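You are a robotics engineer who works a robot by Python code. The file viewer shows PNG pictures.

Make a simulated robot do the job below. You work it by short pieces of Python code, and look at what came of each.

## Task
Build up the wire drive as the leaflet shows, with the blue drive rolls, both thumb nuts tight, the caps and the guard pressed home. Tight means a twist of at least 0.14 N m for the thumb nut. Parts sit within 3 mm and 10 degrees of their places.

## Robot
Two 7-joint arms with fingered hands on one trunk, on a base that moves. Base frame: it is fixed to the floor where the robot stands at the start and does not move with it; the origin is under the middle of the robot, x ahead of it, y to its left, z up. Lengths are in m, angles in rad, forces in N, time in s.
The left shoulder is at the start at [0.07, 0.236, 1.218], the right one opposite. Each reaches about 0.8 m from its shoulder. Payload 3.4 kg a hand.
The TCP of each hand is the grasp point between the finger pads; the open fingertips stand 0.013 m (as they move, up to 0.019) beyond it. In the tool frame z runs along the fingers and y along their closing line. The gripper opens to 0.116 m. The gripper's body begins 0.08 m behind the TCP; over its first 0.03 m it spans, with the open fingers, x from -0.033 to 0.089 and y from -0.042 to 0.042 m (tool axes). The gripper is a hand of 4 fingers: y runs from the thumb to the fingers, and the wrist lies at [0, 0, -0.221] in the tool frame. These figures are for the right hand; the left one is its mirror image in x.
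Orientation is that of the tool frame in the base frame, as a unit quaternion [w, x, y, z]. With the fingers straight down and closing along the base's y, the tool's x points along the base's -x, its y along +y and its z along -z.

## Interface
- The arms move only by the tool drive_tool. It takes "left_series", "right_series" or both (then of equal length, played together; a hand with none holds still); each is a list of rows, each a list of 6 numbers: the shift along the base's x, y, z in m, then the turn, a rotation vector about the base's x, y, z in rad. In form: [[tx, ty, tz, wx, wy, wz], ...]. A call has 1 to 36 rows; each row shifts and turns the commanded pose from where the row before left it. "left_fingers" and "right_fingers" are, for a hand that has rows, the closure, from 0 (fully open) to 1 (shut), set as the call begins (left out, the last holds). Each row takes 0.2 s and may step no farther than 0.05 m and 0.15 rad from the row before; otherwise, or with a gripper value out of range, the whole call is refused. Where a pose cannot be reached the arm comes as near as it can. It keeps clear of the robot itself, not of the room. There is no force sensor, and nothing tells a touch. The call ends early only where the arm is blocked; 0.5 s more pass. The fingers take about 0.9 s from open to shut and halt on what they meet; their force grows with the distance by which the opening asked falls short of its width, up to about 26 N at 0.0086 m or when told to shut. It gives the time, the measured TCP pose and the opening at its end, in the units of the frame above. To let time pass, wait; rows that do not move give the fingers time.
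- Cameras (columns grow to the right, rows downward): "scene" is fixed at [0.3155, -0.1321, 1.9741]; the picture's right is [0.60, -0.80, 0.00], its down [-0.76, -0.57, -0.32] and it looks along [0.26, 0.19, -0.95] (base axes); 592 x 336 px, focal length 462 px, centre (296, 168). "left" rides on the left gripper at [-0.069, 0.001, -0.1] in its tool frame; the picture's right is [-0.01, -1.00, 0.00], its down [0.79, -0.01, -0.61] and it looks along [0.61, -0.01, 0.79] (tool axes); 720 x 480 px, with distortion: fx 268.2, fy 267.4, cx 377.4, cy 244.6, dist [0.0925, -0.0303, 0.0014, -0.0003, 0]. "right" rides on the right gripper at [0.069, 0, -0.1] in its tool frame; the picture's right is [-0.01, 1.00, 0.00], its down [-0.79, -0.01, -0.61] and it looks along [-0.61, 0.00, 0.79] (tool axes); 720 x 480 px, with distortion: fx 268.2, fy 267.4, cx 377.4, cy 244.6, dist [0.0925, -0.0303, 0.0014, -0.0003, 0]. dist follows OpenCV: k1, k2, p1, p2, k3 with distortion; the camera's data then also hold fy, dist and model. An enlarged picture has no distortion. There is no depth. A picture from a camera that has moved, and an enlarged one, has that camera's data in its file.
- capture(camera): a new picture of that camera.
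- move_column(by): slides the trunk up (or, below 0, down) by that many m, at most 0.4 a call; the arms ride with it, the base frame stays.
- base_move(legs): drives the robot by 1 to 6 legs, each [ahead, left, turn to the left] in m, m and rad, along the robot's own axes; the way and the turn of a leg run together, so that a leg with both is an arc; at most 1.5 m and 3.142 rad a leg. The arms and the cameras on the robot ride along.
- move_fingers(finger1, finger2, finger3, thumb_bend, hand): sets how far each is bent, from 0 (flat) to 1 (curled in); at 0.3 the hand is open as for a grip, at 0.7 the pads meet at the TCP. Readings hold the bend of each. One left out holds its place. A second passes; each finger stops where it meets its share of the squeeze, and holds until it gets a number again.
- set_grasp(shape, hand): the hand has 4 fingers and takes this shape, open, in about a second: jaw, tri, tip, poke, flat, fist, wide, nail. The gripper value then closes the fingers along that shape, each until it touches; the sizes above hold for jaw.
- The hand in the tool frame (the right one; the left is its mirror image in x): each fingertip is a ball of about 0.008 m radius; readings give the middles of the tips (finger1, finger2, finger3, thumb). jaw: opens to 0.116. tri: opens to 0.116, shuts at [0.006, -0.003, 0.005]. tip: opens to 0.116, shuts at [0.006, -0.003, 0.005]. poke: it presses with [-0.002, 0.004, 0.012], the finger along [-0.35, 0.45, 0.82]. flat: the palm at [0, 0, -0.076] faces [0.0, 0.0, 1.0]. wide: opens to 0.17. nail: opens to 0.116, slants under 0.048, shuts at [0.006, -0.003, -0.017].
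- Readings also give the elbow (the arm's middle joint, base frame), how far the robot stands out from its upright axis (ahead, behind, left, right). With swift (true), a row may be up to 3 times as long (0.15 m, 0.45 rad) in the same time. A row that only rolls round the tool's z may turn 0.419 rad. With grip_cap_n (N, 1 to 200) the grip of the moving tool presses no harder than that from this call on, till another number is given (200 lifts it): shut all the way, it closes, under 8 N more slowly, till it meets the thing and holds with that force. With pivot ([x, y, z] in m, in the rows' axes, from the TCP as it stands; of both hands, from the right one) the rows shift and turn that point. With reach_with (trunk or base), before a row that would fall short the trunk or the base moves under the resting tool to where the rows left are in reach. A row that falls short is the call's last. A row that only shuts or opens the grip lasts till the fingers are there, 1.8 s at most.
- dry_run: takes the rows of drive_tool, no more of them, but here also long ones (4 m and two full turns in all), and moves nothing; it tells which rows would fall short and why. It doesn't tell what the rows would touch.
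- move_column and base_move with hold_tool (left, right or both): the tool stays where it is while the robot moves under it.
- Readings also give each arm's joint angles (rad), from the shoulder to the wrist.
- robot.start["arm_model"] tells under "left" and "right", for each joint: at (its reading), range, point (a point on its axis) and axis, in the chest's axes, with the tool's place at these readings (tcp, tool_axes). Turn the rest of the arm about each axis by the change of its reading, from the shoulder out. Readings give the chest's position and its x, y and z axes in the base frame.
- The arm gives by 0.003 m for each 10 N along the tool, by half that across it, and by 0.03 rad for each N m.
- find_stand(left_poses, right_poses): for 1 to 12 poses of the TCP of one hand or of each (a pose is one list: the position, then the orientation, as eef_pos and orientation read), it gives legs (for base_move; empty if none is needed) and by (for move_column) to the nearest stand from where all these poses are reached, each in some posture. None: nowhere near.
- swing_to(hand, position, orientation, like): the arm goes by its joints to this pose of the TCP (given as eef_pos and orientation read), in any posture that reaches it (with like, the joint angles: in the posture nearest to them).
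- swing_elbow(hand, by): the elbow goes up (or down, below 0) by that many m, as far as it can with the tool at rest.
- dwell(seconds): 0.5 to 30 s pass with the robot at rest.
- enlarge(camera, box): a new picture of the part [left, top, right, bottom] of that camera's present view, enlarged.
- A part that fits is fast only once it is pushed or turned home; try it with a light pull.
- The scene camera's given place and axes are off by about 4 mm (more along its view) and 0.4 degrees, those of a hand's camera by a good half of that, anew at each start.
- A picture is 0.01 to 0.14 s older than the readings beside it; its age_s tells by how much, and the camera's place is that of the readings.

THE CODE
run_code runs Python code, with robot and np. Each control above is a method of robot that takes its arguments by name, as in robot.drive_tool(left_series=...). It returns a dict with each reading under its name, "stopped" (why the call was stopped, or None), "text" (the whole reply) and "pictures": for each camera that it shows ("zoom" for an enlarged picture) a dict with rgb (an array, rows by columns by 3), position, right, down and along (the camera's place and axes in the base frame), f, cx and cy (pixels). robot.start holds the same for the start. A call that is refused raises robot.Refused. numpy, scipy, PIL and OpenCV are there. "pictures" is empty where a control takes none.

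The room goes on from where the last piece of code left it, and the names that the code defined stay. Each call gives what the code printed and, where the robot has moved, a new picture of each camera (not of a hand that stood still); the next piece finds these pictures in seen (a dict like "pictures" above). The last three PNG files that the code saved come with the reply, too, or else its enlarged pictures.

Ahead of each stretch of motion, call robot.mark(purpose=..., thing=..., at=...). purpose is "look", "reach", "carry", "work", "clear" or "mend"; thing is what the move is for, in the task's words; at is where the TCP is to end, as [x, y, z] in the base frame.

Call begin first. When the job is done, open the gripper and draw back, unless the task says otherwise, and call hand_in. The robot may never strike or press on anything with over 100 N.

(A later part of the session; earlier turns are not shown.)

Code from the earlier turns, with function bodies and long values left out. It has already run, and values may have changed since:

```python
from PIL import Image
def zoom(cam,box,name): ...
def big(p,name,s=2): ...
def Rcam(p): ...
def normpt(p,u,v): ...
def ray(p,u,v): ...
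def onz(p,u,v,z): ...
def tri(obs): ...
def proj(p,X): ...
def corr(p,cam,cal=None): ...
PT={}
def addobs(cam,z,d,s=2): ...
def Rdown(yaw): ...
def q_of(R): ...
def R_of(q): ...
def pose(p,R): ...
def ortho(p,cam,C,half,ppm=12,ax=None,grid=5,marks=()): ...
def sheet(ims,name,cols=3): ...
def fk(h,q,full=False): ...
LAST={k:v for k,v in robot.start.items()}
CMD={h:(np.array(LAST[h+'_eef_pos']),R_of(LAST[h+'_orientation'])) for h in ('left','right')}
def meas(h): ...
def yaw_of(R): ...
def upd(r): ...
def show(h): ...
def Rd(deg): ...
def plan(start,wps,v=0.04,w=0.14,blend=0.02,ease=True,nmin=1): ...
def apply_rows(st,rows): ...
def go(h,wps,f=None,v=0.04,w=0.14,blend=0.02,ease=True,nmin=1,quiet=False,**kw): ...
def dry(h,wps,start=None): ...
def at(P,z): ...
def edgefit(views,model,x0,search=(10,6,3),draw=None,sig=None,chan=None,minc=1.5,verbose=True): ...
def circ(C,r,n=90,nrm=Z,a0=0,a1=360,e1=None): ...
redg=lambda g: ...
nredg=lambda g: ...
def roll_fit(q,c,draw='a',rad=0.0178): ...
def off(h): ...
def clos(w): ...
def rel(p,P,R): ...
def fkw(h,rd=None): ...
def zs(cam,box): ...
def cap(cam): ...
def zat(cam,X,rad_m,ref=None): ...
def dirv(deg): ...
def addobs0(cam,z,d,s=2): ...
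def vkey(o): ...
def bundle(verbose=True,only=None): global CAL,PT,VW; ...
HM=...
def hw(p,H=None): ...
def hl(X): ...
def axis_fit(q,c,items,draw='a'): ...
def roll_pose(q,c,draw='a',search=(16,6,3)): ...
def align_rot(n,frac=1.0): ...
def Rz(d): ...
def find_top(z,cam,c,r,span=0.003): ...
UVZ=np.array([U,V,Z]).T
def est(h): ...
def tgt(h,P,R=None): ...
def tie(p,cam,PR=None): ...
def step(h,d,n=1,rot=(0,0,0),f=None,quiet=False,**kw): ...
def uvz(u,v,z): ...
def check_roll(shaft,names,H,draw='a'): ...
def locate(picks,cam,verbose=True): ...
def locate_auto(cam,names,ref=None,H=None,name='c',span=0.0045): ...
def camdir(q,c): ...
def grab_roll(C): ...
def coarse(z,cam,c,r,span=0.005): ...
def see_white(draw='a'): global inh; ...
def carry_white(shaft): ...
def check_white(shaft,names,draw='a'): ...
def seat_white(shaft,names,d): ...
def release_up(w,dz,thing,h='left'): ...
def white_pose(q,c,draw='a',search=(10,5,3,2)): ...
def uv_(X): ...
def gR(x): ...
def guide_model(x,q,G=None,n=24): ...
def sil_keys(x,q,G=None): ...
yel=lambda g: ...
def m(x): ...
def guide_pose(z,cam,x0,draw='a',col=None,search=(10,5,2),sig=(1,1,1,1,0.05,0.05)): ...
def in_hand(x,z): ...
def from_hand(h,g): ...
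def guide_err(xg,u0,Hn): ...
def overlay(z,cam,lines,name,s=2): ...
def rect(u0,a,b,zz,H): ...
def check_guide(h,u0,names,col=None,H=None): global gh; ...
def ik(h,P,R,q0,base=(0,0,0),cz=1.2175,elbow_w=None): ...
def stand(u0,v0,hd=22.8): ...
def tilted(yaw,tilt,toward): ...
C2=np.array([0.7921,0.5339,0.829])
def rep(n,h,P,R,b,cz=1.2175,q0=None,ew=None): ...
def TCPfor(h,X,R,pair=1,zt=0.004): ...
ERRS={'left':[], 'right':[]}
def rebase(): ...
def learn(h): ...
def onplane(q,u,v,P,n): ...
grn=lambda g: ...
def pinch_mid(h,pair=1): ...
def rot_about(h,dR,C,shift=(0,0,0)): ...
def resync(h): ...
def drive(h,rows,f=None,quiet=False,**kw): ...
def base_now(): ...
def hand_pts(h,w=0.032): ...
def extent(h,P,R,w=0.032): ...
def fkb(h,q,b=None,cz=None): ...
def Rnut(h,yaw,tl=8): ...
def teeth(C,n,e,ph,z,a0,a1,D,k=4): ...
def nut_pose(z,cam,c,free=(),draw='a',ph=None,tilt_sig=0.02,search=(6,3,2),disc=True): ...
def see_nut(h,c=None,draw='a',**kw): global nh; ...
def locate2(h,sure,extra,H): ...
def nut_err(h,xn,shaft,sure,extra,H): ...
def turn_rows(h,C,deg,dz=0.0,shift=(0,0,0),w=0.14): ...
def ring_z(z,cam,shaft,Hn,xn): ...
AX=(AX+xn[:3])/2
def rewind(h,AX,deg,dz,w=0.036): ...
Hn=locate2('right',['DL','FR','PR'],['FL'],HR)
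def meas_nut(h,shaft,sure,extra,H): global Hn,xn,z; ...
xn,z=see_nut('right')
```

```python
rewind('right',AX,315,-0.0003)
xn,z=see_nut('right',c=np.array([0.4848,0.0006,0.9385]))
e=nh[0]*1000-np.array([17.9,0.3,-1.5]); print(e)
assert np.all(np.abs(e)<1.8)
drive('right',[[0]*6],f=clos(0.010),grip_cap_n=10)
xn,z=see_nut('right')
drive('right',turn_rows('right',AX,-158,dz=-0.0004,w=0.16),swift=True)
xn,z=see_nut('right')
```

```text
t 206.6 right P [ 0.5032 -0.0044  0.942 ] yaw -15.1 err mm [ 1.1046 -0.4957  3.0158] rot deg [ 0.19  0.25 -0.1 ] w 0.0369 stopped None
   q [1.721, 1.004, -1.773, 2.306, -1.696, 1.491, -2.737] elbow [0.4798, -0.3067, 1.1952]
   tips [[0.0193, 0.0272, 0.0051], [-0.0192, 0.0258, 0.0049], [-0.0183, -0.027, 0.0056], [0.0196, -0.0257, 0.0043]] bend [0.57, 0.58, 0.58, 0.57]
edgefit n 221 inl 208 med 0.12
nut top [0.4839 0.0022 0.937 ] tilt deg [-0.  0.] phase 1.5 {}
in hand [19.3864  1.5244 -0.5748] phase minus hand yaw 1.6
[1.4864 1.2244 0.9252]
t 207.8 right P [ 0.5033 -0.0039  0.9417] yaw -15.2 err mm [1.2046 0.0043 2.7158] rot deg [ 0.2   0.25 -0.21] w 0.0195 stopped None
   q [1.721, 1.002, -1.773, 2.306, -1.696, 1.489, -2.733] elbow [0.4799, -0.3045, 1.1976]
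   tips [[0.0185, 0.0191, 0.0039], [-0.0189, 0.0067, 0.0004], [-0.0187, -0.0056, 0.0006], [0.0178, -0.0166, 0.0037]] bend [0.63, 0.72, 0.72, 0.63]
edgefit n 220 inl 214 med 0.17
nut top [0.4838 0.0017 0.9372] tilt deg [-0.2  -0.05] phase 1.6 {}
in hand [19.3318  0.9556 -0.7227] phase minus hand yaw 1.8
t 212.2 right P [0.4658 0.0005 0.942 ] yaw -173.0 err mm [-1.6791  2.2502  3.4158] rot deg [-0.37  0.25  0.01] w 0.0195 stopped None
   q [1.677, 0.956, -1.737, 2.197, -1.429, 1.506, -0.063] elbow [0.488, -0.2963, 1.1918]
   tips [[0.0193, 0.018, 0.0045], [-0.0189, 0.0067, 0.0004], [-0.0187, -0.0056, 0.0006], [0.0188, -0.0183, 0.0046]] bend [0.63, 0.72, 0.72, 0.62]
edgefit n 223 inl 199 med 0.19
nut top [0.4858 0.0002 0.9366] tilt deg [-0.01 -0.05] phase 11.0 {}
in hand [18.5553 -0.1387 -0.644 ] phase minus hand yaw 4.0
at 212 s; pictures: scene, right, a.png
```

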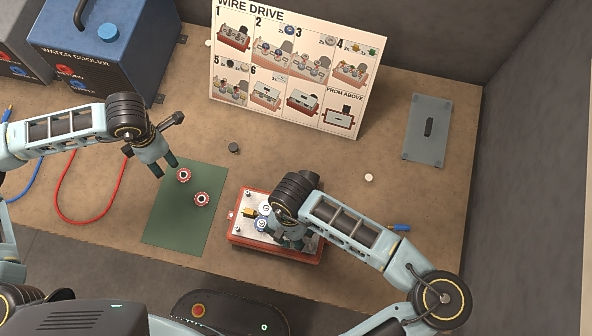

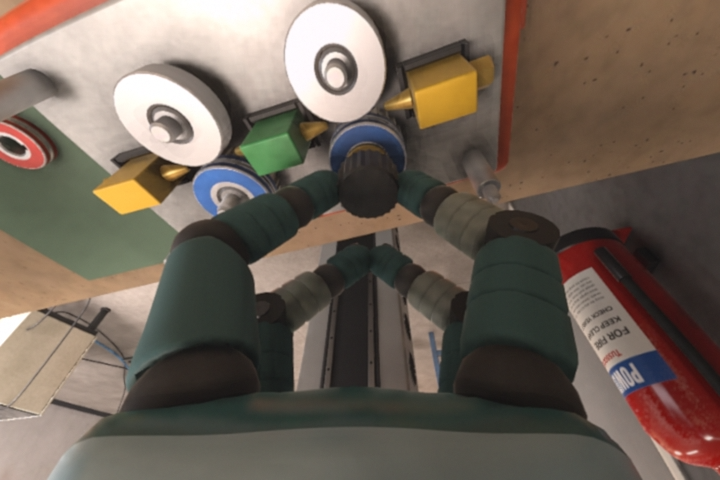

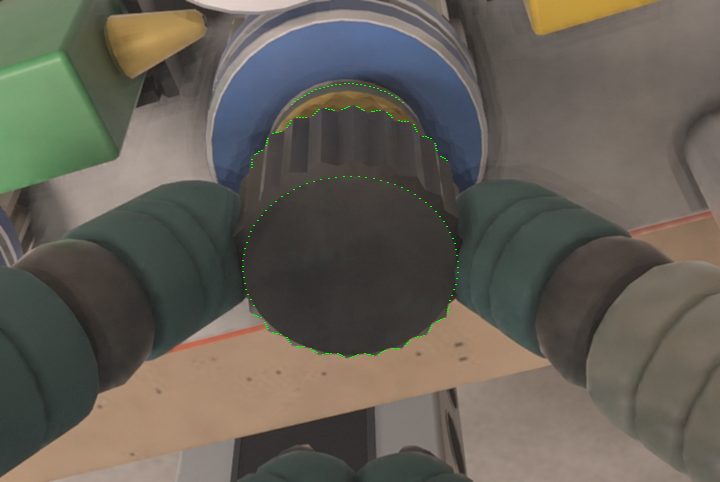

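```python
Hn=locate2('right',['PL','PR'],['FR'],Hn); x=ring_z(z,'right','DR',Hn,xn); print('top over stud top',(xn[:3]-hw(HM['DR'],Hn))@UVZ*1000, Hn)
```

```text
locate: dC [ 1.73 -2.96 -3.52] dang -0.05 tilt [-0.0001 -0.    ] res [0.01 0.  ]
locate: dC [ 1.7  -2.95 -3.68] dang -0.01 tilt [ 0.0016 -0.0001] res [0.04 0.08 0.06]
nut top minus roll top [ 0.264   0.3171 26.5797]  gap 2.28
top over stud top [ 0.0702  0.3093 13.7569] (array([0.4891, 0.0407, 0.9292]), np.float64(-1.172846768609575))
at 212 s; pictures: c.png
```

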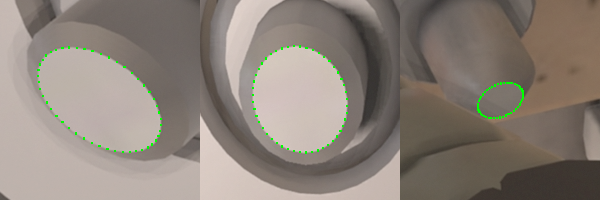

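```python
drive('right',turn_rows('right',AX,-157,dz=-0.0006,w=0.16),swift=True)
meas_nut('right','DR',['DL','FR','PR'],['FL'],Hn); print(Hn)
```

```text
t 216.7 right P [0.502  0.0102 0.9422] yaw 29.7 err mm [1.7722 0.7128 4.2158] rot deg [ 0.15 -0.07 -0.26] w 0.0189 stopped None
   q [1.74, 1.033, -1.794, 2.311, -1.682, 1.377, 2.744] elbow [0.4756, -0.3146, 1.1969]
   tips [[0.019, 0.0189, 0.0047], [-0.0189, 0.0067, 0.0004], [-0.0187, -0.0056, 0.0006], [0.0187, -0.0171, 0.0047]] bend [0.63, 0.72, 0.72, 0.63]
edgefit n 220 inl 197 med 0.23
nut top [0.4836 0.0004 0.9354] tilt deg [0.13 0.15] phase 3.9 {}
in hand [18.9305  0.6796 -0.0069] phase minus hand yaw 4.1
locate: dC [-0.23 -2.62 -4.28] dang -0.04 tilt [0.0001 0.0004] res [0.02 0.01 0.03]
locate: dC [-0.28 -2.64 -4.29] dang 0.03 tilt [0.0007 0.    ] res [0.1  0.02 0.03 0.05]
nut top minus roll top [ 0.2974  0.3206 25.7125]  gap 1.41
top over stud top [ 0.0488  0.0531 13.1316]
(array([0.4871, 0.041 , 0.9286]), np.float64(-1.1721371070947453))
at 217 s; pictures: scene, right, a.png, c.png
```

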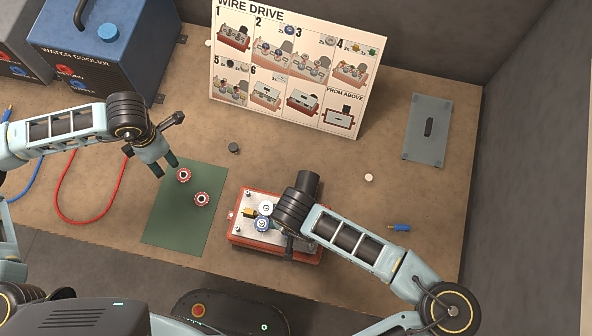

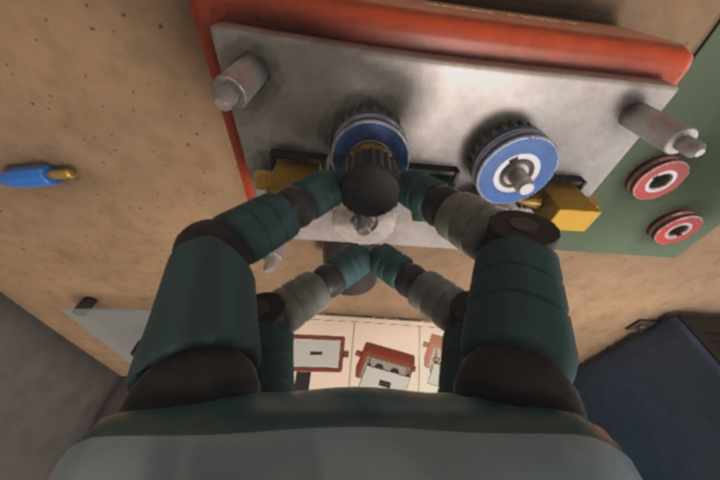

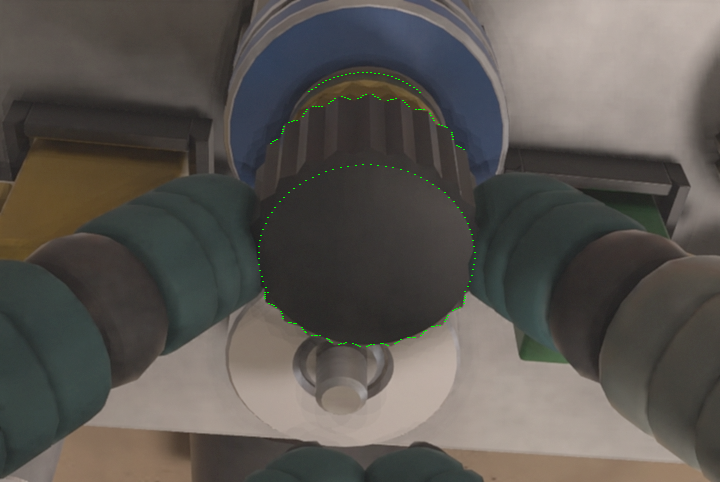

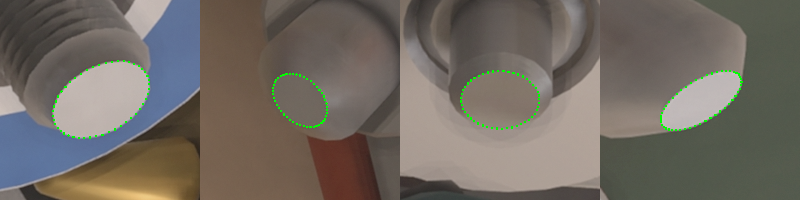

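```python
for dz in [0,0.00004,0.000049,0.00006,0.0001,0.00014]:
    print(dz,robot.dry_run(right_series=[[0,0,dz,0,0,0]]*36)['text'].split('\n')[-1][-120:])
for w in [0,0.0004,0.0006,0.001]:
    print(w,robot.dry_run(right_series=[[0,0,0,0,w,0]]*36)['text'].split('\n')[-1][-120:])
print(ERRS)
```

```text
0 , as now bent (base frame): [[0.475, 0.018, 0.936], [0.514, 0.025, 0.946], [0.52, 0.014, 0.944], [0.493, -0.013, 0.936]]
4e-05 , as now bent (base frame): [[0.475, 0.018, 0.936], [0.514, 0.025, 0.946], [0.52, 0.014, 0.944], [0.493, -0.013, 0.936]]
4.9e-05 , as now bent (base frame): [[0.475, 0.018, 0.936], [0.514, 0.025, 0.946], [0.52, 0.014, 0.944], [0.493, -0.013, 0.936]]
6e-05 , as now bent (base frame): [[0.475, 0.018, 0.939], [0.514, 0.025, 0.949], [0.52, 0.014, 0.948], [0.493, -0.013, 0.939]]
0.0001 , as now bent (base frame): [[0.475, 0.018, 0.939], [0.514, 0.025, 0.949], [0.52, 0.014, 0.948], [0.493, -0.013, 0.939]]
0.00014 , as now bent (base frame): [[0.475, 0.018, 0.939], [0.514, 0.025, 0.949], [0.52, 0.014, 0.948], [0.493, -0.013, 0.939]]
0 , as now bent (base frame): [[0.475, 0.018, 0.936], [0.514, 0.025, 0.946], [0.52, 0.014, 0.944], [0.493, -0.013, 0.936]]
0.0004 , as now bent (base frame): [[0.475, 0.018, 0.936], [0.514, 0.025, 0.945], [0.52, 0.014, 0.944], [0.493, -0.013, 0.936]]
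0.0006 , as now bent (base frame): [[0.475, 0.018, 0.936], [0.514, 0.025, 0.945], [0.52, 0.014, 0.944], [0.493, -0.013, 0.936]]
0.001 , as now bent (base frame): [[0.475, 0.018, 0.937], [0.514, 0.025, 0.945], [0.52, 0.014, 0.944], [0.493, -0.013, 0.936]]
{'left': [array([0., 0., 0.])], 'right': [array([ 0.0011, -0.0008,  0.    ]), array([-0.0015, -0.0002, -0.0001]), array([ 0.0004, -0.0006, -0.0003]), array([ 0.0007, -0.0011,  0.0002]), array([-0.0006,  0.0006,  0.0002])]}
at 217 s; pictures: scene
```

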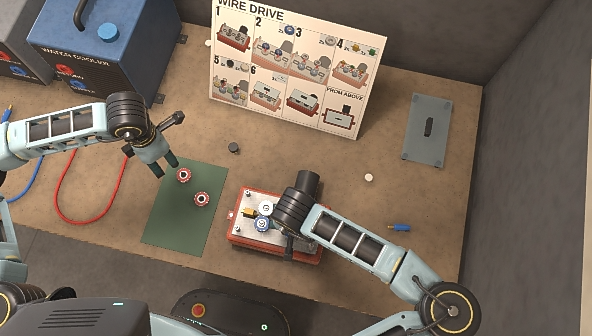

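```python
def qround(rows):
    A=np.array(rows,float); C=np.round(np.cumsum(A,0),4); return np.round(np.diff(np.vstack([np.zeros(6),C]),axis=0),4).tolist()
def drive(h,rows,f=None,quiet=False,**kw):
    rows=qround(rows)
    for i in range(0,len(rows),36):
        a={h+'_series':rows[i:i+36]}
        if f is not None: a[h+'_fingers']=float(f)
        r=upd(robot.drive_tool(**a,**kw)); CMD[h]=apply_rows(CMD[h],rows[i:i+36])
        odd=[l for l in r['text'].split('\n') if 'short' in l or 'block' in l or 'stopp' in l]
        if r['stopped'] or odd:
            print('!!',r['stopped'],odd); show(h); resync(h); raise RuntimeError('move cut short')
    if not quiet: show(h)
    return r
CMD['right']=(CMD['right'][0]+[0.0006,0,0.0039],CMD['right'][1])
rewind('right',AX,315,-0.0010)
xn,z=see_nut('right',c=np.array([0.4843,0.001,0.9358]))
e=nh[0]*1000-np.array([18.3,0.3,-1.0]); print(e)
assert np.all(np.abs(e)<1.8)
drive('right',[[0]*6],f=clos(0.010),grip_cap_n=10)
xn,z=see_nut('right')
drive('right',turn_rows('right',AX,-158,dz=-0.0005,w=0.16),swift=True)
meas_nut('right','DR',['PL','PR'],['FR'],Hn); print(Hn)
```

```text
t 221.7 right P [ 0.5027 -0.0039  0.9404] yaw -15.1 err mm [ 0.1722  0.4128 -0.4842] rot deg [ 0.08  0.27 -0.1 ] w 0.0376 stopped None
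   q [1.726, 0.998, -1.775, 2.302, -1.691, 1.489, -2.733] elbow [0.4824, -0.3055, 1.1936]
   tips [[0.0194, 0.0258, 0.0053], [-0.0192, 0.0257, 0.0039], [-0.0191, -0.0263, 0.0035], [0.0192, -0.0267, 0.0042]] bend [0.58, 0.58, 0.58, 0.57]
edgefit n 214 inl 180 med 0.51
nut top [0.4843 0.0003 0.9386] tilt deg [-1.8   0.48] phase 5.7 {}
in hand [19.0248  0.0308 -0.2117] phase minus hand yaw 5.8
[ 0.7248 -0.2692  0.7883]
t 222.8 right P [ 0.503  -0.0039  0.9401] yaw -15.2 err mm [ 0.4722  0.4128 -0.7842] rot deg [ 0.08  0.27 -0.22] w 0.0197 stopped None
   q [1.726, 0.997, -1.775, 2.302, -1.693, 1.489, -2.731] elbow [0.4824, -0.3055, 1.1936]
   tips [[0.0191, 0.0187, 0.0053], [-0.0182, 0.0064, 0.0004], [-0.0186, -0.0069, -0.0003], [0.0187, -0.0176, 0.0046]] bend [0.63, 0.72, 0.72, 0.62]
edgefit n 220 inl 214 med 0.16
nut top [0.4835 0.0004 0.9398] tilt deg [-0.06  0.03] phase 3.9 {}
in hand [19.6987 -0.0455 -1.594 ] phase minus hand yaw 4.1
t 227.2 right P [0.4655 0.     0.9404] yaw -173.2 err mm [-1.4278  1.5128  0.0158] rot deg [-0.28  0.37 -0.23] w 0.0197 stopped None
   q [1.66, 0.962, -1.721, 2.203, -1.435, 1.511, -0.054] elbow [0.4859, -0.2932, 1.1909]
   tips [[0.0197, 0.0173, 0.0041], [-0.0182, 0.0064, 0.0004], [-0.0186, -0.0069, -0.0003], [0.0187, -0.0176, 0.0046]] bend [0.64, 0.72, 0.72, 0.62]
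edgefit n 226 inl 219 med 0.18
nut top [0.4861 0.001  0.9388] tilt deg [0.1  0.09] phase 13.4 {}
in hand [19.4019 -0.7159 -1.1887] phase minus hand yaw 6.6
locate: dC [ 2.   -2.09 -0.25] dang 0.05 tilt [0. 0.] res [0.   0.01]
locate: dC [ 2.   -2.06 -0.37] dang 0.05 tilt [ 0.0017 -0.0001] res [0.04 0.07 0.06]
nut top minus roll top [ 0.2524  0.2572 25.4244]  gap 1.12
top over stud top [ 0.0571  0.2554 12.6262]
(array([0.4894, 0.0415, 0.9325]), np.float64(-1.171664051212615))
at 227 s; pictures: scene, right, a.png, c.png
```

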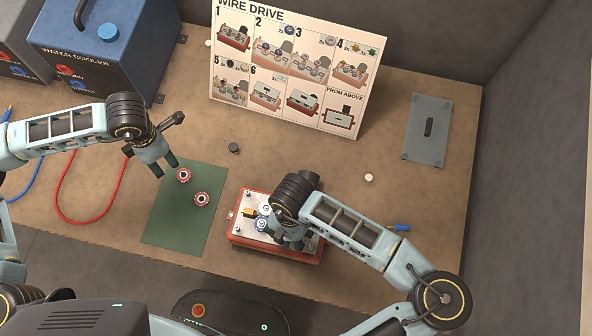

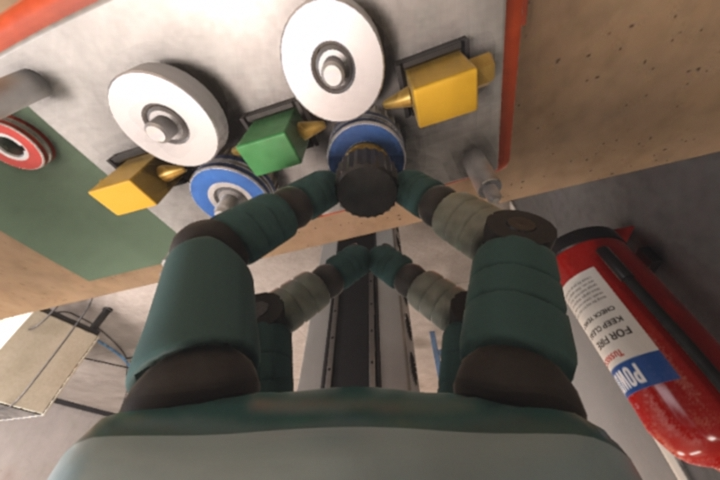

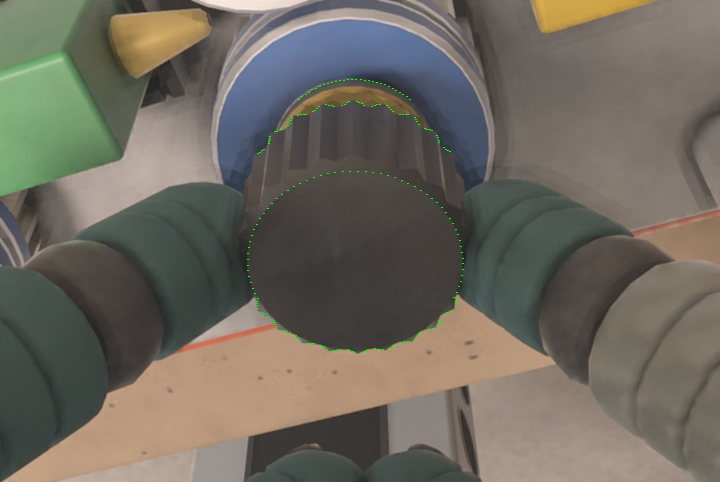

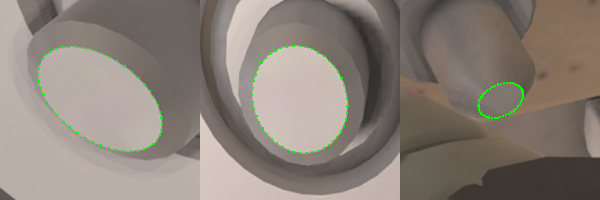

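```python
drive('right',turn_rows('right',AX,-157,dz=-0.0005,w=0.16),swift=True)
meas_nut('right','DR',['DL','FR','PR'],['FL'],Hn); print(Hn)
```

```text
t 231.5 right P [0.4983 0.0091 0.9398] yaw 30.2 err mm [-2.5278 -0.3872 -0.0842] rot deg [0.2  0.53 0.24] w 0.0193 stopped None
   q [1.752, 1.031, -1.794, 2.306, -1.656, 1.379, 2.728] elbow [0.4771, -0.3127, 1.1922]
   tips [[0.0191, 0.0183, 0.0045], [-0.0182, 0.0064, 0.0004], [-0.0186, -0.0069, -0.0003], [0.0193, -0.0168, 0.0042]] bend [0.63, 0.72, 0.72, 0.62]
edgefit n 213 inl 154 med 0.48
nut top [0.4861 0.     0.9398] tilt deg [-1.16 -2.91] phase 5.2 {}
in hand [17.1226 -0.4217 -2.2126] phase minus hand yaw 5.0
locate: dC [ 4.17 -1.43 -1.24] dang -0.16 tilt [ 0.0003 -0.0008] res [0.03 0.03 0.05]
locate: dC [ 4.12 -1.44 -1.28] dang -0.1 tilt [ 0.0004 -0.002 ] res [0.13 0.07 0.05 0.08]
nut top minus roll top [ 1.0078 -1.9838 27.1118]  gap 2.81
top over stud top [ 0.7944 -2.2133 14.5209]
(array([0.4915, 0.0422, 0.9316]), np.float64(-1.1744179541542847))
at 232 s; pictures: scene, right, a.png, c.png
```

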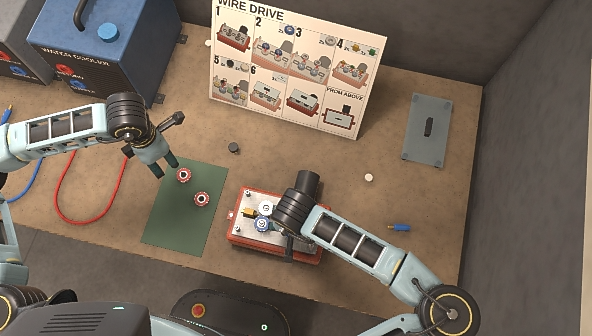

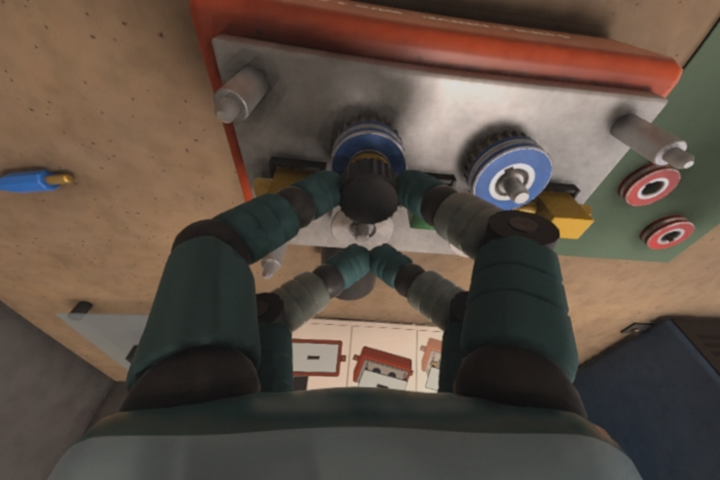

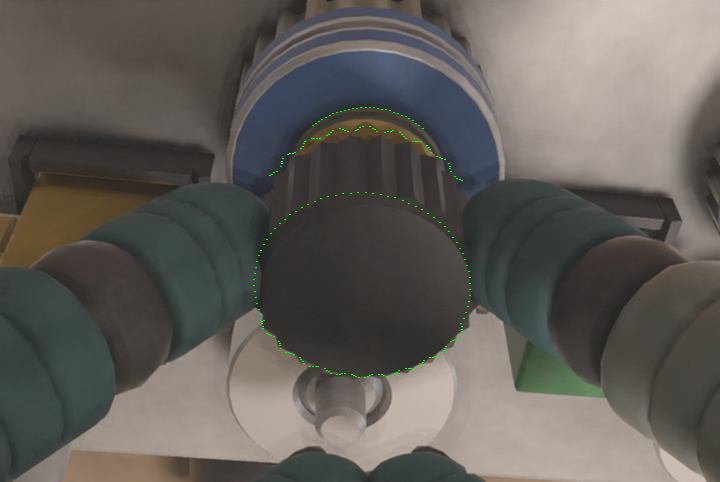

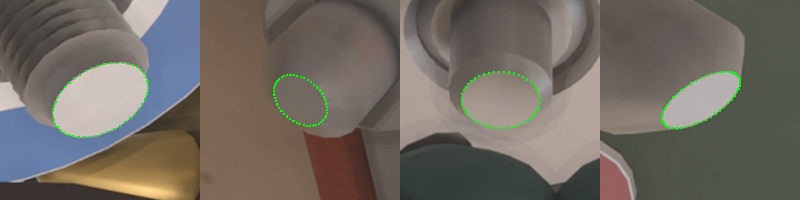

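```python
def meas_nut(h,shaft,sure,extra,H,top=12.3,draw='a'):
    global xn,z,Hn
    Hn=locate2(h,sure,extra,H)
    xn,z=see_nut(h,c=hw(HM[shaft],Hn)+[0,0,top/1000],draw=draw,tilt_sig=0.004)
    x=ring_z(z,h,shaft,Hn,xn); print('top over stud top',(xn[:3]-hw(HM[shaft],Hn))@UVZ*1000, 'housing ang',np.degrees(Hn[1]).round(2))
meas_nut('right','DR',['DL','FR','PR'],['FL'],Hn)
```

```text
locate: dC [ 4.18 -1.42 -1.24] dang -0.17 tilt [ 0.0003 -0.0008] res [0.03 0.03 0.05]
locate: dC [ 4.13 -1.43 -1.28] dang -0.11 tilt [ 0.0004 -0.002 ] res [0.12 0.06 0.05 0.08]
edgefit n 222 inl 210 med 0.21
nut top [0.4879 0.0016 0.9379] tilt deg [-0.02 -0.03] phase 13.3 {}
in hand [15.0867 -0.0266  0.0216] phase minus hand yaw 13.1
nut top minus roll top [ 0.2703  0.2531 25.175 ]  gap 0.88
top over stud top [ 0.0552  0.0243 12.5898] housing ang -67.29
at 232 s; pictures: c.png, a.png
```

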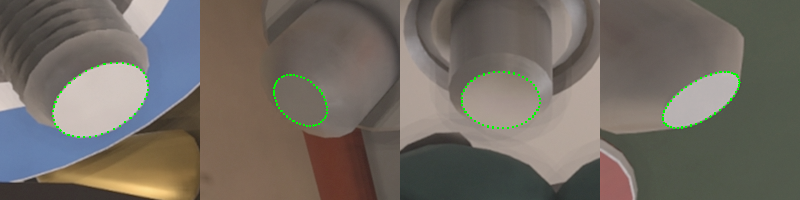

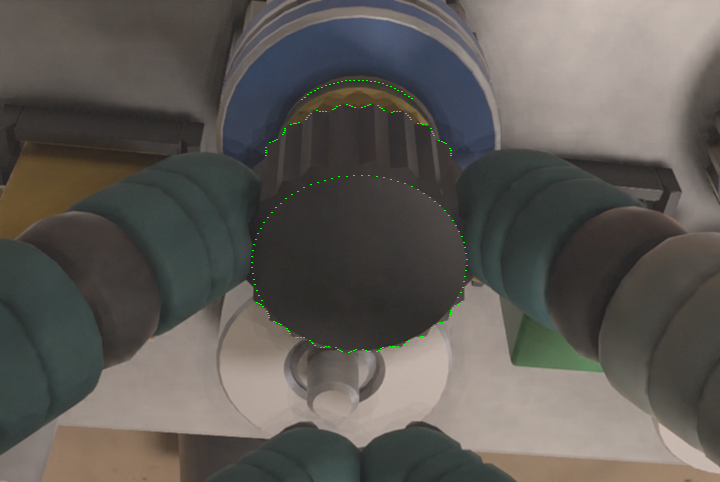

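```python
rows=turn_rows('right',AX,60,w=0.14)
rows=[[0]*6,[0,0,0.0015,0,0,0]]+rows
rows[2][2]+=0.001; rows[-1][2]-=0.0015; rows[-2][2]-=0.0018
drive('right',rows,f=clos(0.034),grip_cap_n=200)
big(cap('right'),'b',1)
meas_nut('right','DR',['FR'],[],Hn) if False else None
xn,z=see_nut('right',c=np.array([0.485,0.0008,0.9385]),tilt_sig=0.004)
```

```text
t 235.0 right P [0.485  0.0193 0.9398] yaw 90.0 err mm [-0.1278  0.6128  0.7158] rot deg [ 0.02 -0.13  0.01] w 0.0331 stopped None
   q [1.702, 1.04, -1.756, 2.269, -1.553, 1.335, 1.627] elbow [0.4756, -0.3141, 1.186]
   tips [[0.0186, 0.0263, 0.0051], [-0.0184, 0.0253, 0.0046], [-0.0187, -0.0245, 0.0057], [0.0194, -0.0244, 0.0042]] bend [0.58, 0.58, 0.58, 0.59]
edgefit n 218 inl 194 med 0.22
nut top [0.4848 0.0012 0.9386] tilt deg [ 0.06 -0.1 ] phase 13.4 {}
in hand [16.9281  0.3727 -1.839 ] phase minus hand yaw 13.4
at 235 s; pictures: scene, right, b.png, a.png
```

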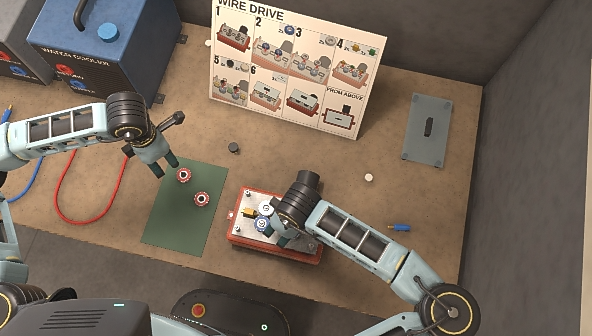

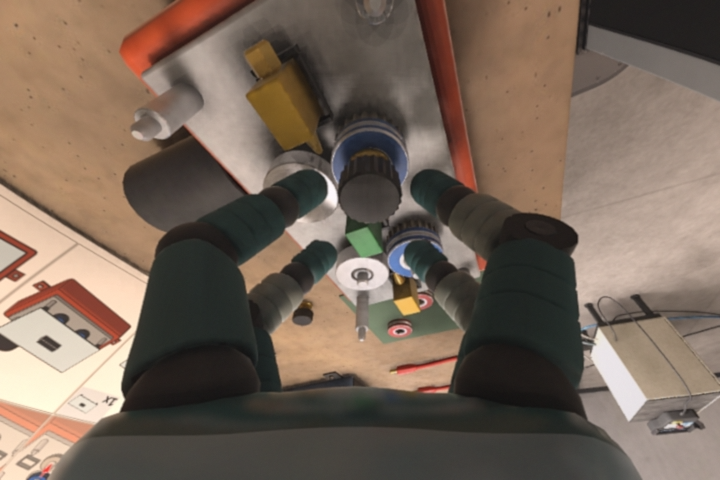

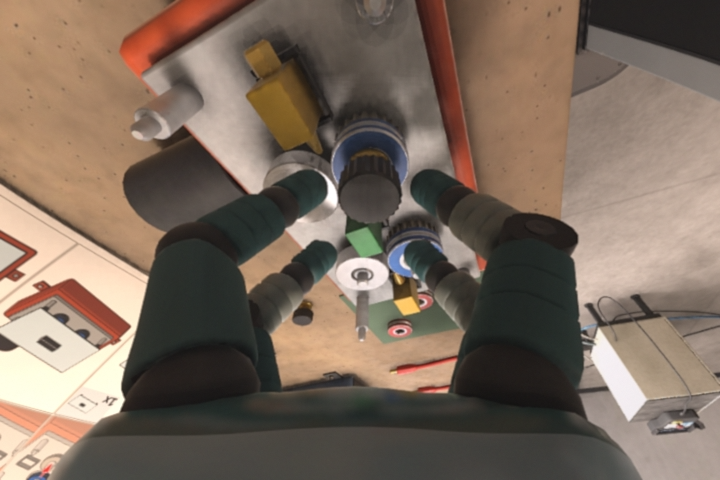

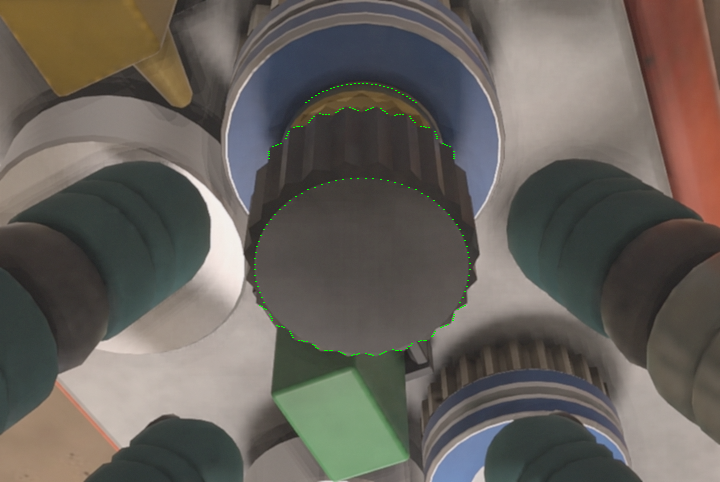

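```python
AX=np.array([0.4848,0.0010,0.9386])
step('right',CMD['right'][1].apply([-0.0012,0.0002,0])*[1,1,0],quiet=True)
drive('right',[[0]*6],f=clos(0.008),grip_cap_n=200)
meas_nut('right','DR',['BR','PL'],['BL'],(np.array([0.4882,0.043,0.9325]),Hn[1]))
drive('right',turn_rows('right',AX,-12,w=0.07))
meas_nut('right','DR',['BR','PL'],['BL'],Hn)
```

```text
t 236.4 right P [0.4848 0.0197 0.94  ] yaw 89.9 err mm [-0.1278 -0.1872  0.9158] rot deg [ 0.01  0.04 -0.14] w 0.0191 stopped None
   q [1.702, 1.037, -1.756, 2.267, -1.552, 1.335, 1.63] elbow [0.4757, -0.3153, 1.1907]
   tips [[0.0194, 0.0178, 0.0045], [-0.0192, 0.0041, -0.0012], [-0.019, -0.0045, -0.0006], [0.019, -0.0175, 0.004]] bend [0.63, 0.73, 0.72, 0.63]
locate: dC [ 0.66 -1.16 -0.56] dang -0.06 tilt [0.0002 0.0001] res [0.01 0.01]
locate: dC [ 0.65 -1.13 -0.64] dang -0.08 tilt [-0.0019  0.0003] res [0.02 0.15 0.12]
edgefit n 223 inl 194 med 0.23
nut top [0.4847 0.0018 0.9387] tilt deg [-0.01 -0.11] phase 13.4 {}
in hand [17.5876  0.1884 -2.0006] phase minus hand yaw 13.5
nut top minus roll top [ 0.4067  0.1615 25.572 ]  gap 1.27
top over stud top [ 0.2692  0.2196 12.7631] housing ang -67.26
t 237.7 right P [0.4888 0.0197 0.939 ] yaw 78.8 err mm [ 0.0722  0.2128 -0.0842] rot deg [0.05 0.4  0.81] w 0.0201 stopped None
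   q [1.698, 1.042, -1.751, 2.274, -1.574, 1.337, 1.833] elbow [0.4778, -0.3154, 1.1901]
   tips [[0.0189, 0.0159, 0.0045], [-0.0192, 0.0041, -0.0012], [-0.019, -0.0045, -0.0006], [0.0181, -0.0167, 0.0025]] bend [0.64, 0.73, 0.72, 0.62]
locate: dC [-1.83 -1.52  4.86] dang -1.48 tilt [0.0058 0.0031] res [0.14 0.18]
locate: dC [-2.43 -1.94  5.85] dang -1.17 tilt [0.0106 0.0062] res [0.38 1.02 0.56]
edgefit n 207 inl 141 med 0.64
nut top [ 0.4832 -0.0023  0.9443] tilt deg [ 1.1  -0.67] phase 5.4 {}
in hand [21.1206  1.3741 -8.1067] phase minus hand yaw 1.9
nut top minus roll top [ 6.3152 -0.822  30.5766]  gap 6.28
top over stud top [ 4.205   1.0453 11.8854] housing ang -68.35
at 238 s; pictures: scene, right, c.png, a.png
```

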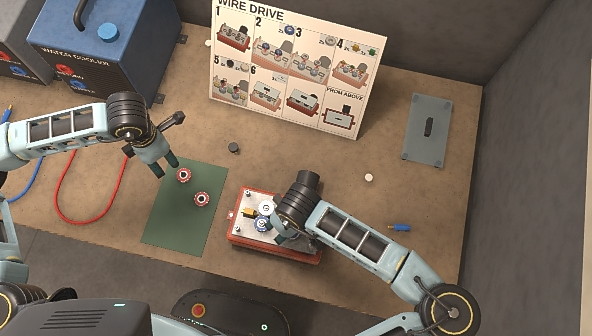

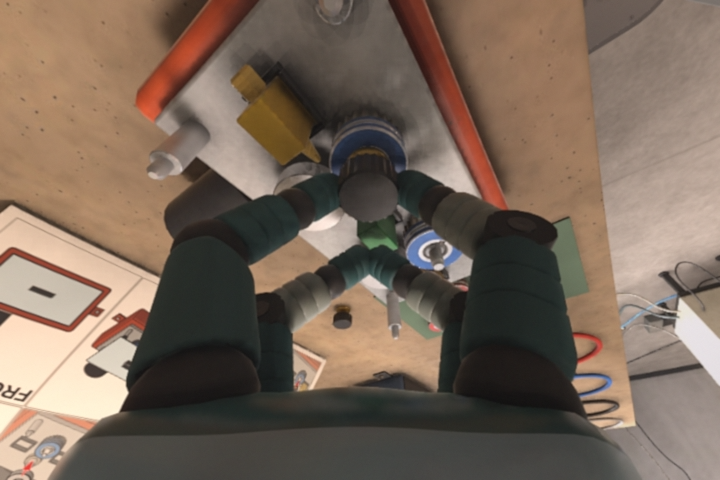

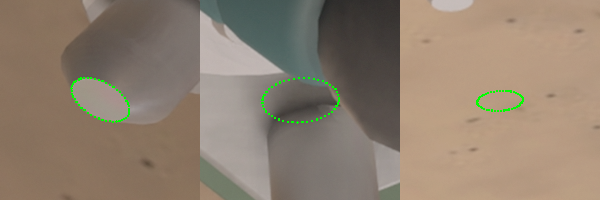

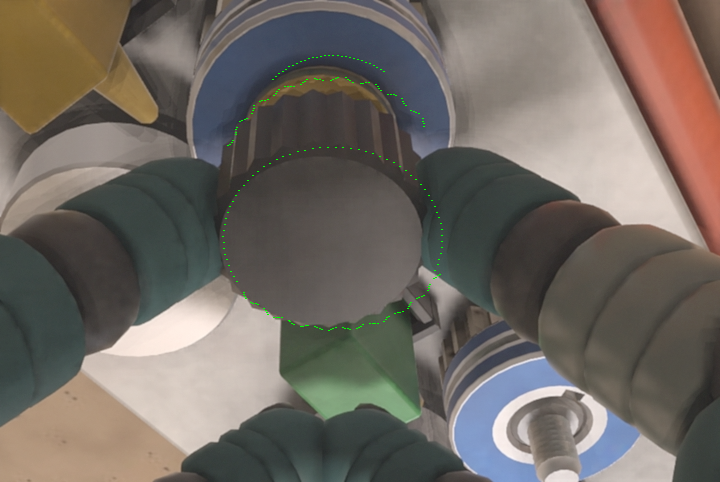

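```python
H0=(np.array([0.4880,0.0425,0.9323]),-1.1735)
meas_nut('right','DR',['BR','DL'],['FR'],H0,top=12.6)
```

```text
locate: dC [ 1.73 -1.07 -1.13] dang -0.17 tilt [0.0004 0.0005] res [0.01 0.02]
locate: dC [ 1.65 -1.08 -1.09] dang -0.23 tilt [ 0.     -0.0005] res [0.03 0.05 0.04]
edgefit n 223 inl 195 med 0.24
nut top [0.4853 0.0018 0.9384] tilt deg [ 0.02 -0.  ] phase 13.2 {}
in hand [17.517  -0.0436 -1.7029] phase minus hand yaw 9.7
nut top minus roll top [ 0.328   0.1091 25.5144]  gap 1.21
top over stud top [ 0.1331 -0.0963 12.9336] housing ang -67.42
at 238 s; pictures: c.png, a.png
```

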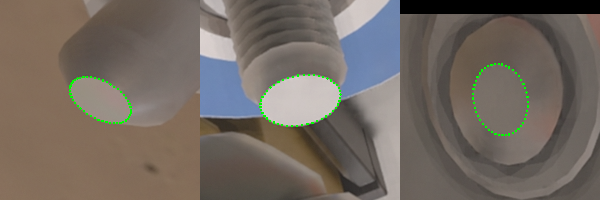

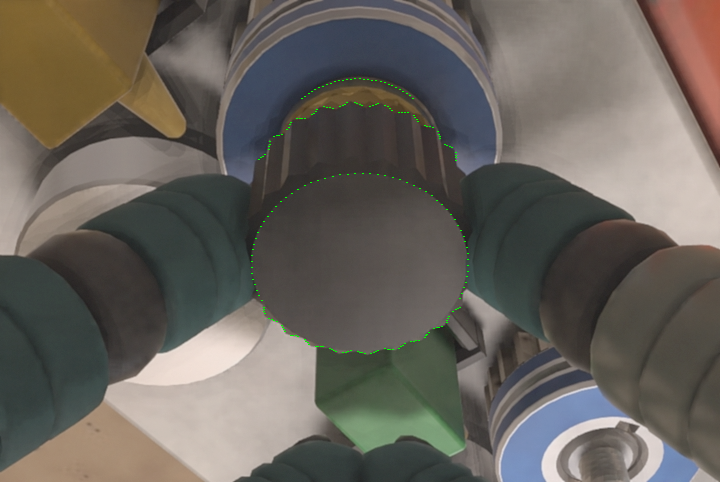

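```python
print(yaw_of(CMD['right'][1]), yaw_of(meas('right')[1]), yaw_of(z['tcp'][1]))
print(LAST['text'])
```

```text
77.99708915179266 78.8034047631689 78.49195996953104
time: 237.7
left_eef_pos: [0.4274, 0.3246, 1.0002]
left_orientation: [0.001, 0.144, 0.99, 0.003]
left_width: 0.0283
left_shape: tri
left_bend: [0.6, 0.61, 0.61, 0.6]
left_fingertips: [[-0.0184, 0.0216, 0.0043], [0.0192, 0.0215, 0.0031], [0.0192, -0.0222, 0.0037], [-0.0194, -0.0216, 0.0041]]
left_joint angles: [1.588, 0.791, -1.436, 1.925, -1.515, 1.705, -1.129]
left_elbow: [0.1795, 0.5028, 1.1837]
right_eef_pos: [0.4888, 0.0197, 0.939]
right_orientation: [0.043, -0.632, 0.771, 0.055]
right_width: 0.0201
right_shape: jaw
right_bend: [0.64, 0.73, 0.72, 0.62]
right_fingertips: [[0.0189, 0.0159, 0.0045], [-0.0192, 0.0041, -0.0012], [-0.019, -0.0045, -0.0006], [0.0181, -0.0167, 0.0025]]
right_joint angles: [1.698, 1.042, -1.751, 2.274, -1.574, 1.337, 1.833]
right_elbow: [0.4778, -0.3154, 1.1901]
right joints allow a turn about the tool's z of: [1.047, -4.712]
trunk travel left (down, up): [-0.68, 0.26]
robot x, y, heading: [0.0857, 0.0127, 0.406]
stands out: [0.518, 0.263, 0.475, 0.523]
chest position: [0.0851, 0.0138, 1.1719]
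chest axes: [[0.919, 0.3942, -0.0027], [-0.3942, 0.919, 0.0006], [0.0027, 0.0005, 1.0]]
at 238 s; pictures: none, as the robot has not moved
```

```python
def rel_yaw(h,sure,extra,H):
    ref=cap(h); Hh=locate2(h,sure,extra,H); y=yaw_of(ref['tcp'][1]); v=y-np.degrees(Hh[1]); print('hand-housing yaw',round(v,2),'minus commanded',round(v-yaw_of(CMD[h][1])-67.2,2)); return Hh
_=rel_yaw('right',['BR','DL'],['FR'],H0)
drive('right',turn_rows('right',AX,-9,w=0.07))
Hn=rel_yaw('right',['BR','DL'],['FR'],H0)
meas_nut('right','DR',['BR','DL'],['FR'],H0,top=12.6)
```

```text
locate: dC [ 1.73 -1.07 -1.13] dang -0.17 tilt [0.0004 0.0005] res [0.01 0.02]
locate: dC [ 1.66 -1.08 -1.09] dang -0.23 tilt [ 0.     -0.0004] res [0.03 0.05 0.04]
hand-housing yaw 145.91 minus commanded 0.71
t 239.0 right P [0.4909 0.0204 0.9397] yaw 69.5 err mm [-0.6278  1.7128  0.6158] rot deg [0.09 0.14 0.53] w 0.0201 stopped None
   q [1.74, 1.038, -1.787, 2.283, -1.588, 1.325, 2.007] elbow [0.4787, -0.3149, 1.1915]
   tips [[0.0189, 0.0159, 0.0045], [-0.0192, 0.0041, -0.0012], [-0.019, -0.0045, -0.0006], [0.0181, -0.0167, 0.0025]] bend [0.64, 0.73, 0.72, 0.62]
locate: dC [ 1.6  -2.47 -0.77] dang -0.17 tilt [0.0005 0.0005] res [0.01 0.02]
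locate: dC [ 1.56 -2.5  -0.75] dang -0.18 tilt [0.0006 0.0003] res [0.03 0.04 0.03]
hand-housing yaw 136.65 minus commanded 0.46
locate: dC [ 1.6  -2.47 -0.77] dang -0.17 tilt [0.0005 0.0005] res [0.01 0.02]
locate: dC [ 1.56 -2.5  -0.75] dang -0.18 tilt [0.0005 0.0003] res [0.02 0.04 0.03]
edgefit n 222 inl 200 med 0.32
nut top [0.4853 0.0004 0.9388] tilt deg [0.48 0.28] phase 13.4 {}
in hand [18.7966 -0.429  -2.2801] phase minus hand yaw 4.1
nut top minus roll top [ 0.3543  0.1527 25.5496]  gap 1.25
top over stud top [ 0.1491 -0.0574 12.9678] housing ang -67.36
at 239 s; pictures: scene, right, c.png, a.png
```

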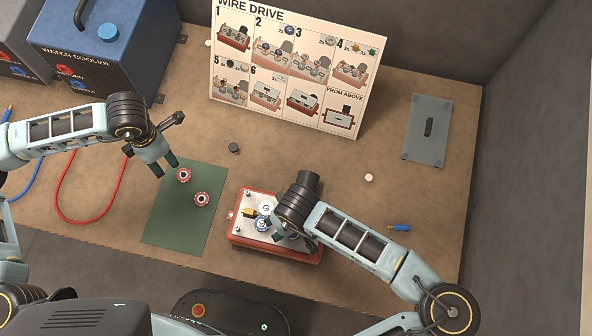

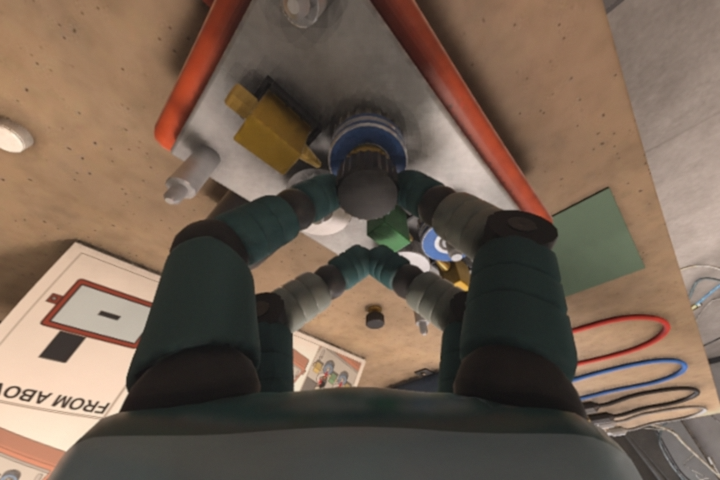

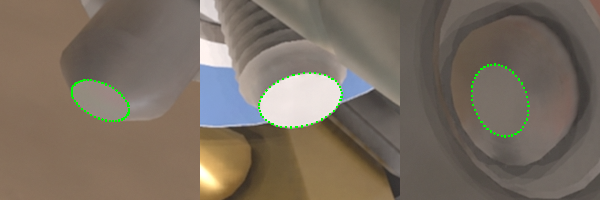

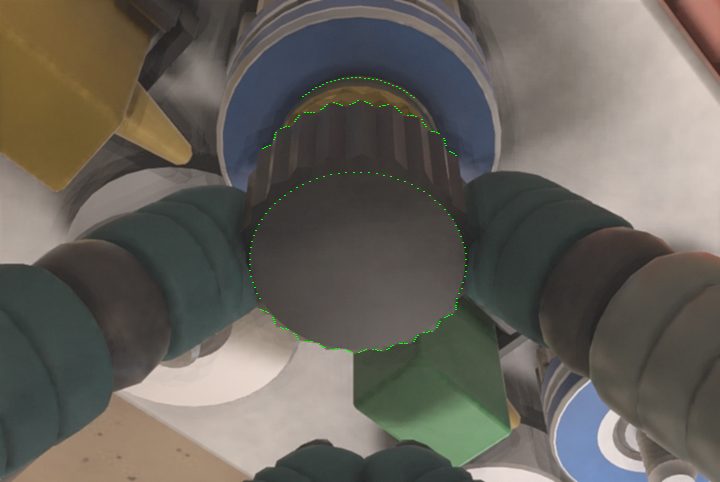

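```python
robot.mark(purpose='clear',thing='thumb nut',at=[float(v) for v in est('right')[0]+[0,0,0.05]])
drive('right',[[0]*6],f=clos(0.036))
Hn=rel_yaw('right',['BR','FR'],[],H0)
meas_nut('right','DR',['BR','FR'],[],H0,top=12.6)
```

```text
t 240.2 right P [0.491  0.0197 0.9394] yaw 68.8 err mm [-0.5278  1.0128  0.3158] rot deg [-0.06  0.22 -0.2 ] w 0.0345 stopped None
   q [1.74, 1.038, -1.787, 2.283, -1.587, 1.326, 2.016] elbow [0.4766, -0.3154, 1.1938]
   tips [[0.0196, 0.0262, 0.0047], [-0.0184, 0.0245, 0.0041], [-0.0187, -0.0239, 0.0049], [0.0186, -0.026, 0.0048]] bend [0.58, 0.59, 0.59, 0.58]
locate: dC [ 1.28 -1.8  -1.25] dang 0.04 tilt [0. 0.] res [0. 0.]
hand-housing yaw 136.09 minus commanded -0.11
locate: dC [ 1.28 -1.8  -1.25] dang 0.04 tilt [0. 0.] res [0. 0.]
edgefit n 217 inl 196 med 0.22
nut top [0.4851 0.0012 0.9382] tilt deg [0.02 0.05] phase 13.5 {}
in hand [18.2124 -0.1851 -1.5738] phase minus hand yaw 4.5
nut top minus roll top [ 0.3476  0.1139 25.6068]  gap 1.31
top over stud top [ 0.085  -0.0069 12.8768] housing ang -67.15
at 240 s; pictures: scene, right, a.png
```

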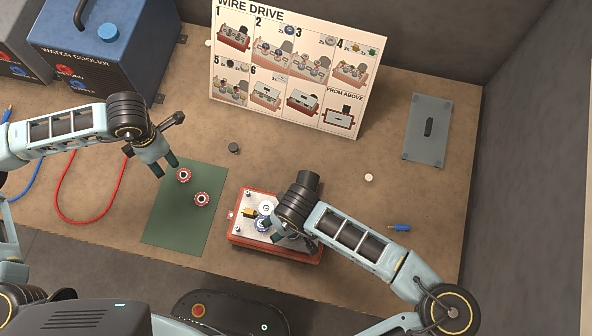

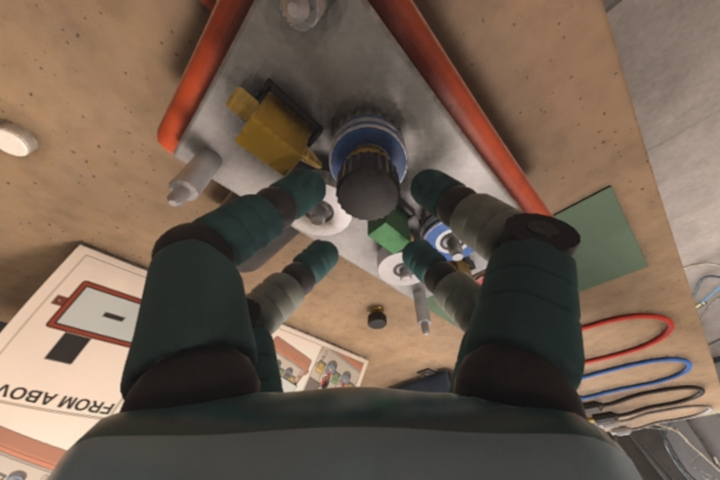

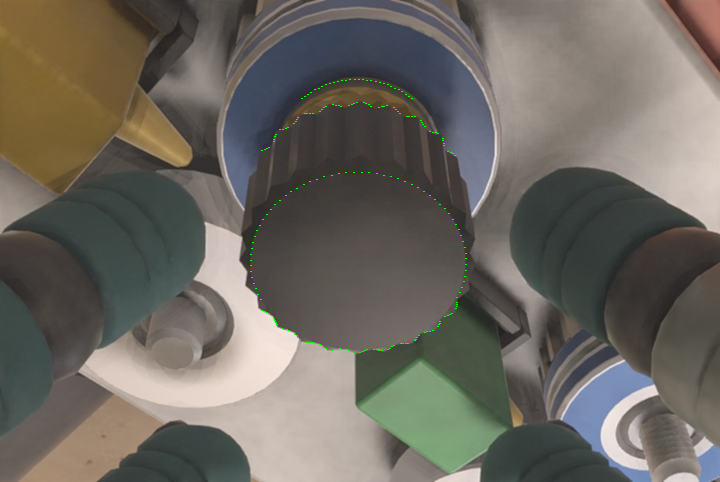

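```python
print(PT['C1'],PT['N1'],C2)
c=np.array(PT['C1']); zr=zat('right',c,0.02); zsn=zat('scene',c,0.025)
sheet([Image.fromarray(zr['rgb']),Image.fromarray(zsn['rgb'])],'a',2)
```

```text
[ 0.7314 -0.0637  0.8251] [0.5817 0.2681 0.8407] [0.7921 0.5339 0.829 ]
at 240 s; pictures: a.png
```

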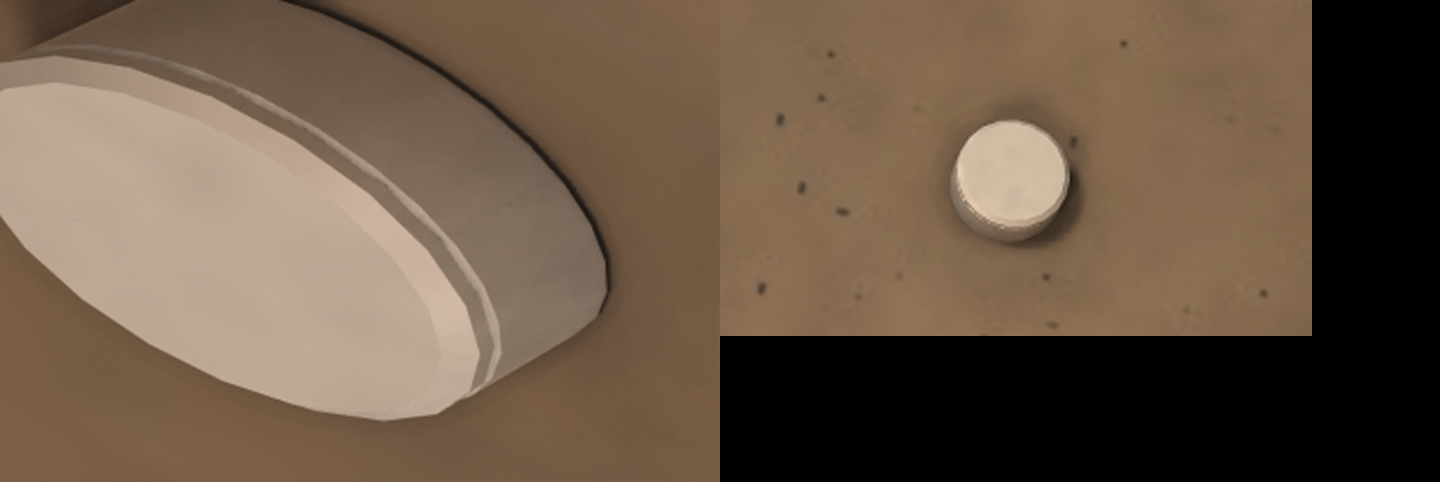

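```python
h='right'
c=np.array([0.7314,-0.0637,0.8265])
Rp=Rnut(h,40,5); Pg=TCPfor(h,c+[0,0,0.001],Rp); print(Pg)
P0,R0=CMD[h]
wps=[(P0+[0,0,0.035],R0),tgt(h,np.r_[0.6*Pg[:2]+0.4*P0[:2],0.985],Rnut(h,52,6)),tgt(h,Pg+[-0.008,0.0,0.05],Rp)]
dry(h,wps+[tgt(h,Pg,Rp)])
for wp in wps: print(np.round(extent(h,*wp),3))
```

```text
[ 0.7456 -0.0518  0.8331]
every row is in reach
right fingertips at the last pose, as now bent (base frame): [[0.714, -0.043, 0.827], [0.745, -0.02, 0.832], [0.776, -0.057, 0.831], [0.748, -0.082, 0.827]]
[0.265 0.114 0.522 0.956]
[0.347 0.204 0.637 0.969]
[0.404 0.265 0.707 0.867]
at 240 s; pictures: scene
```

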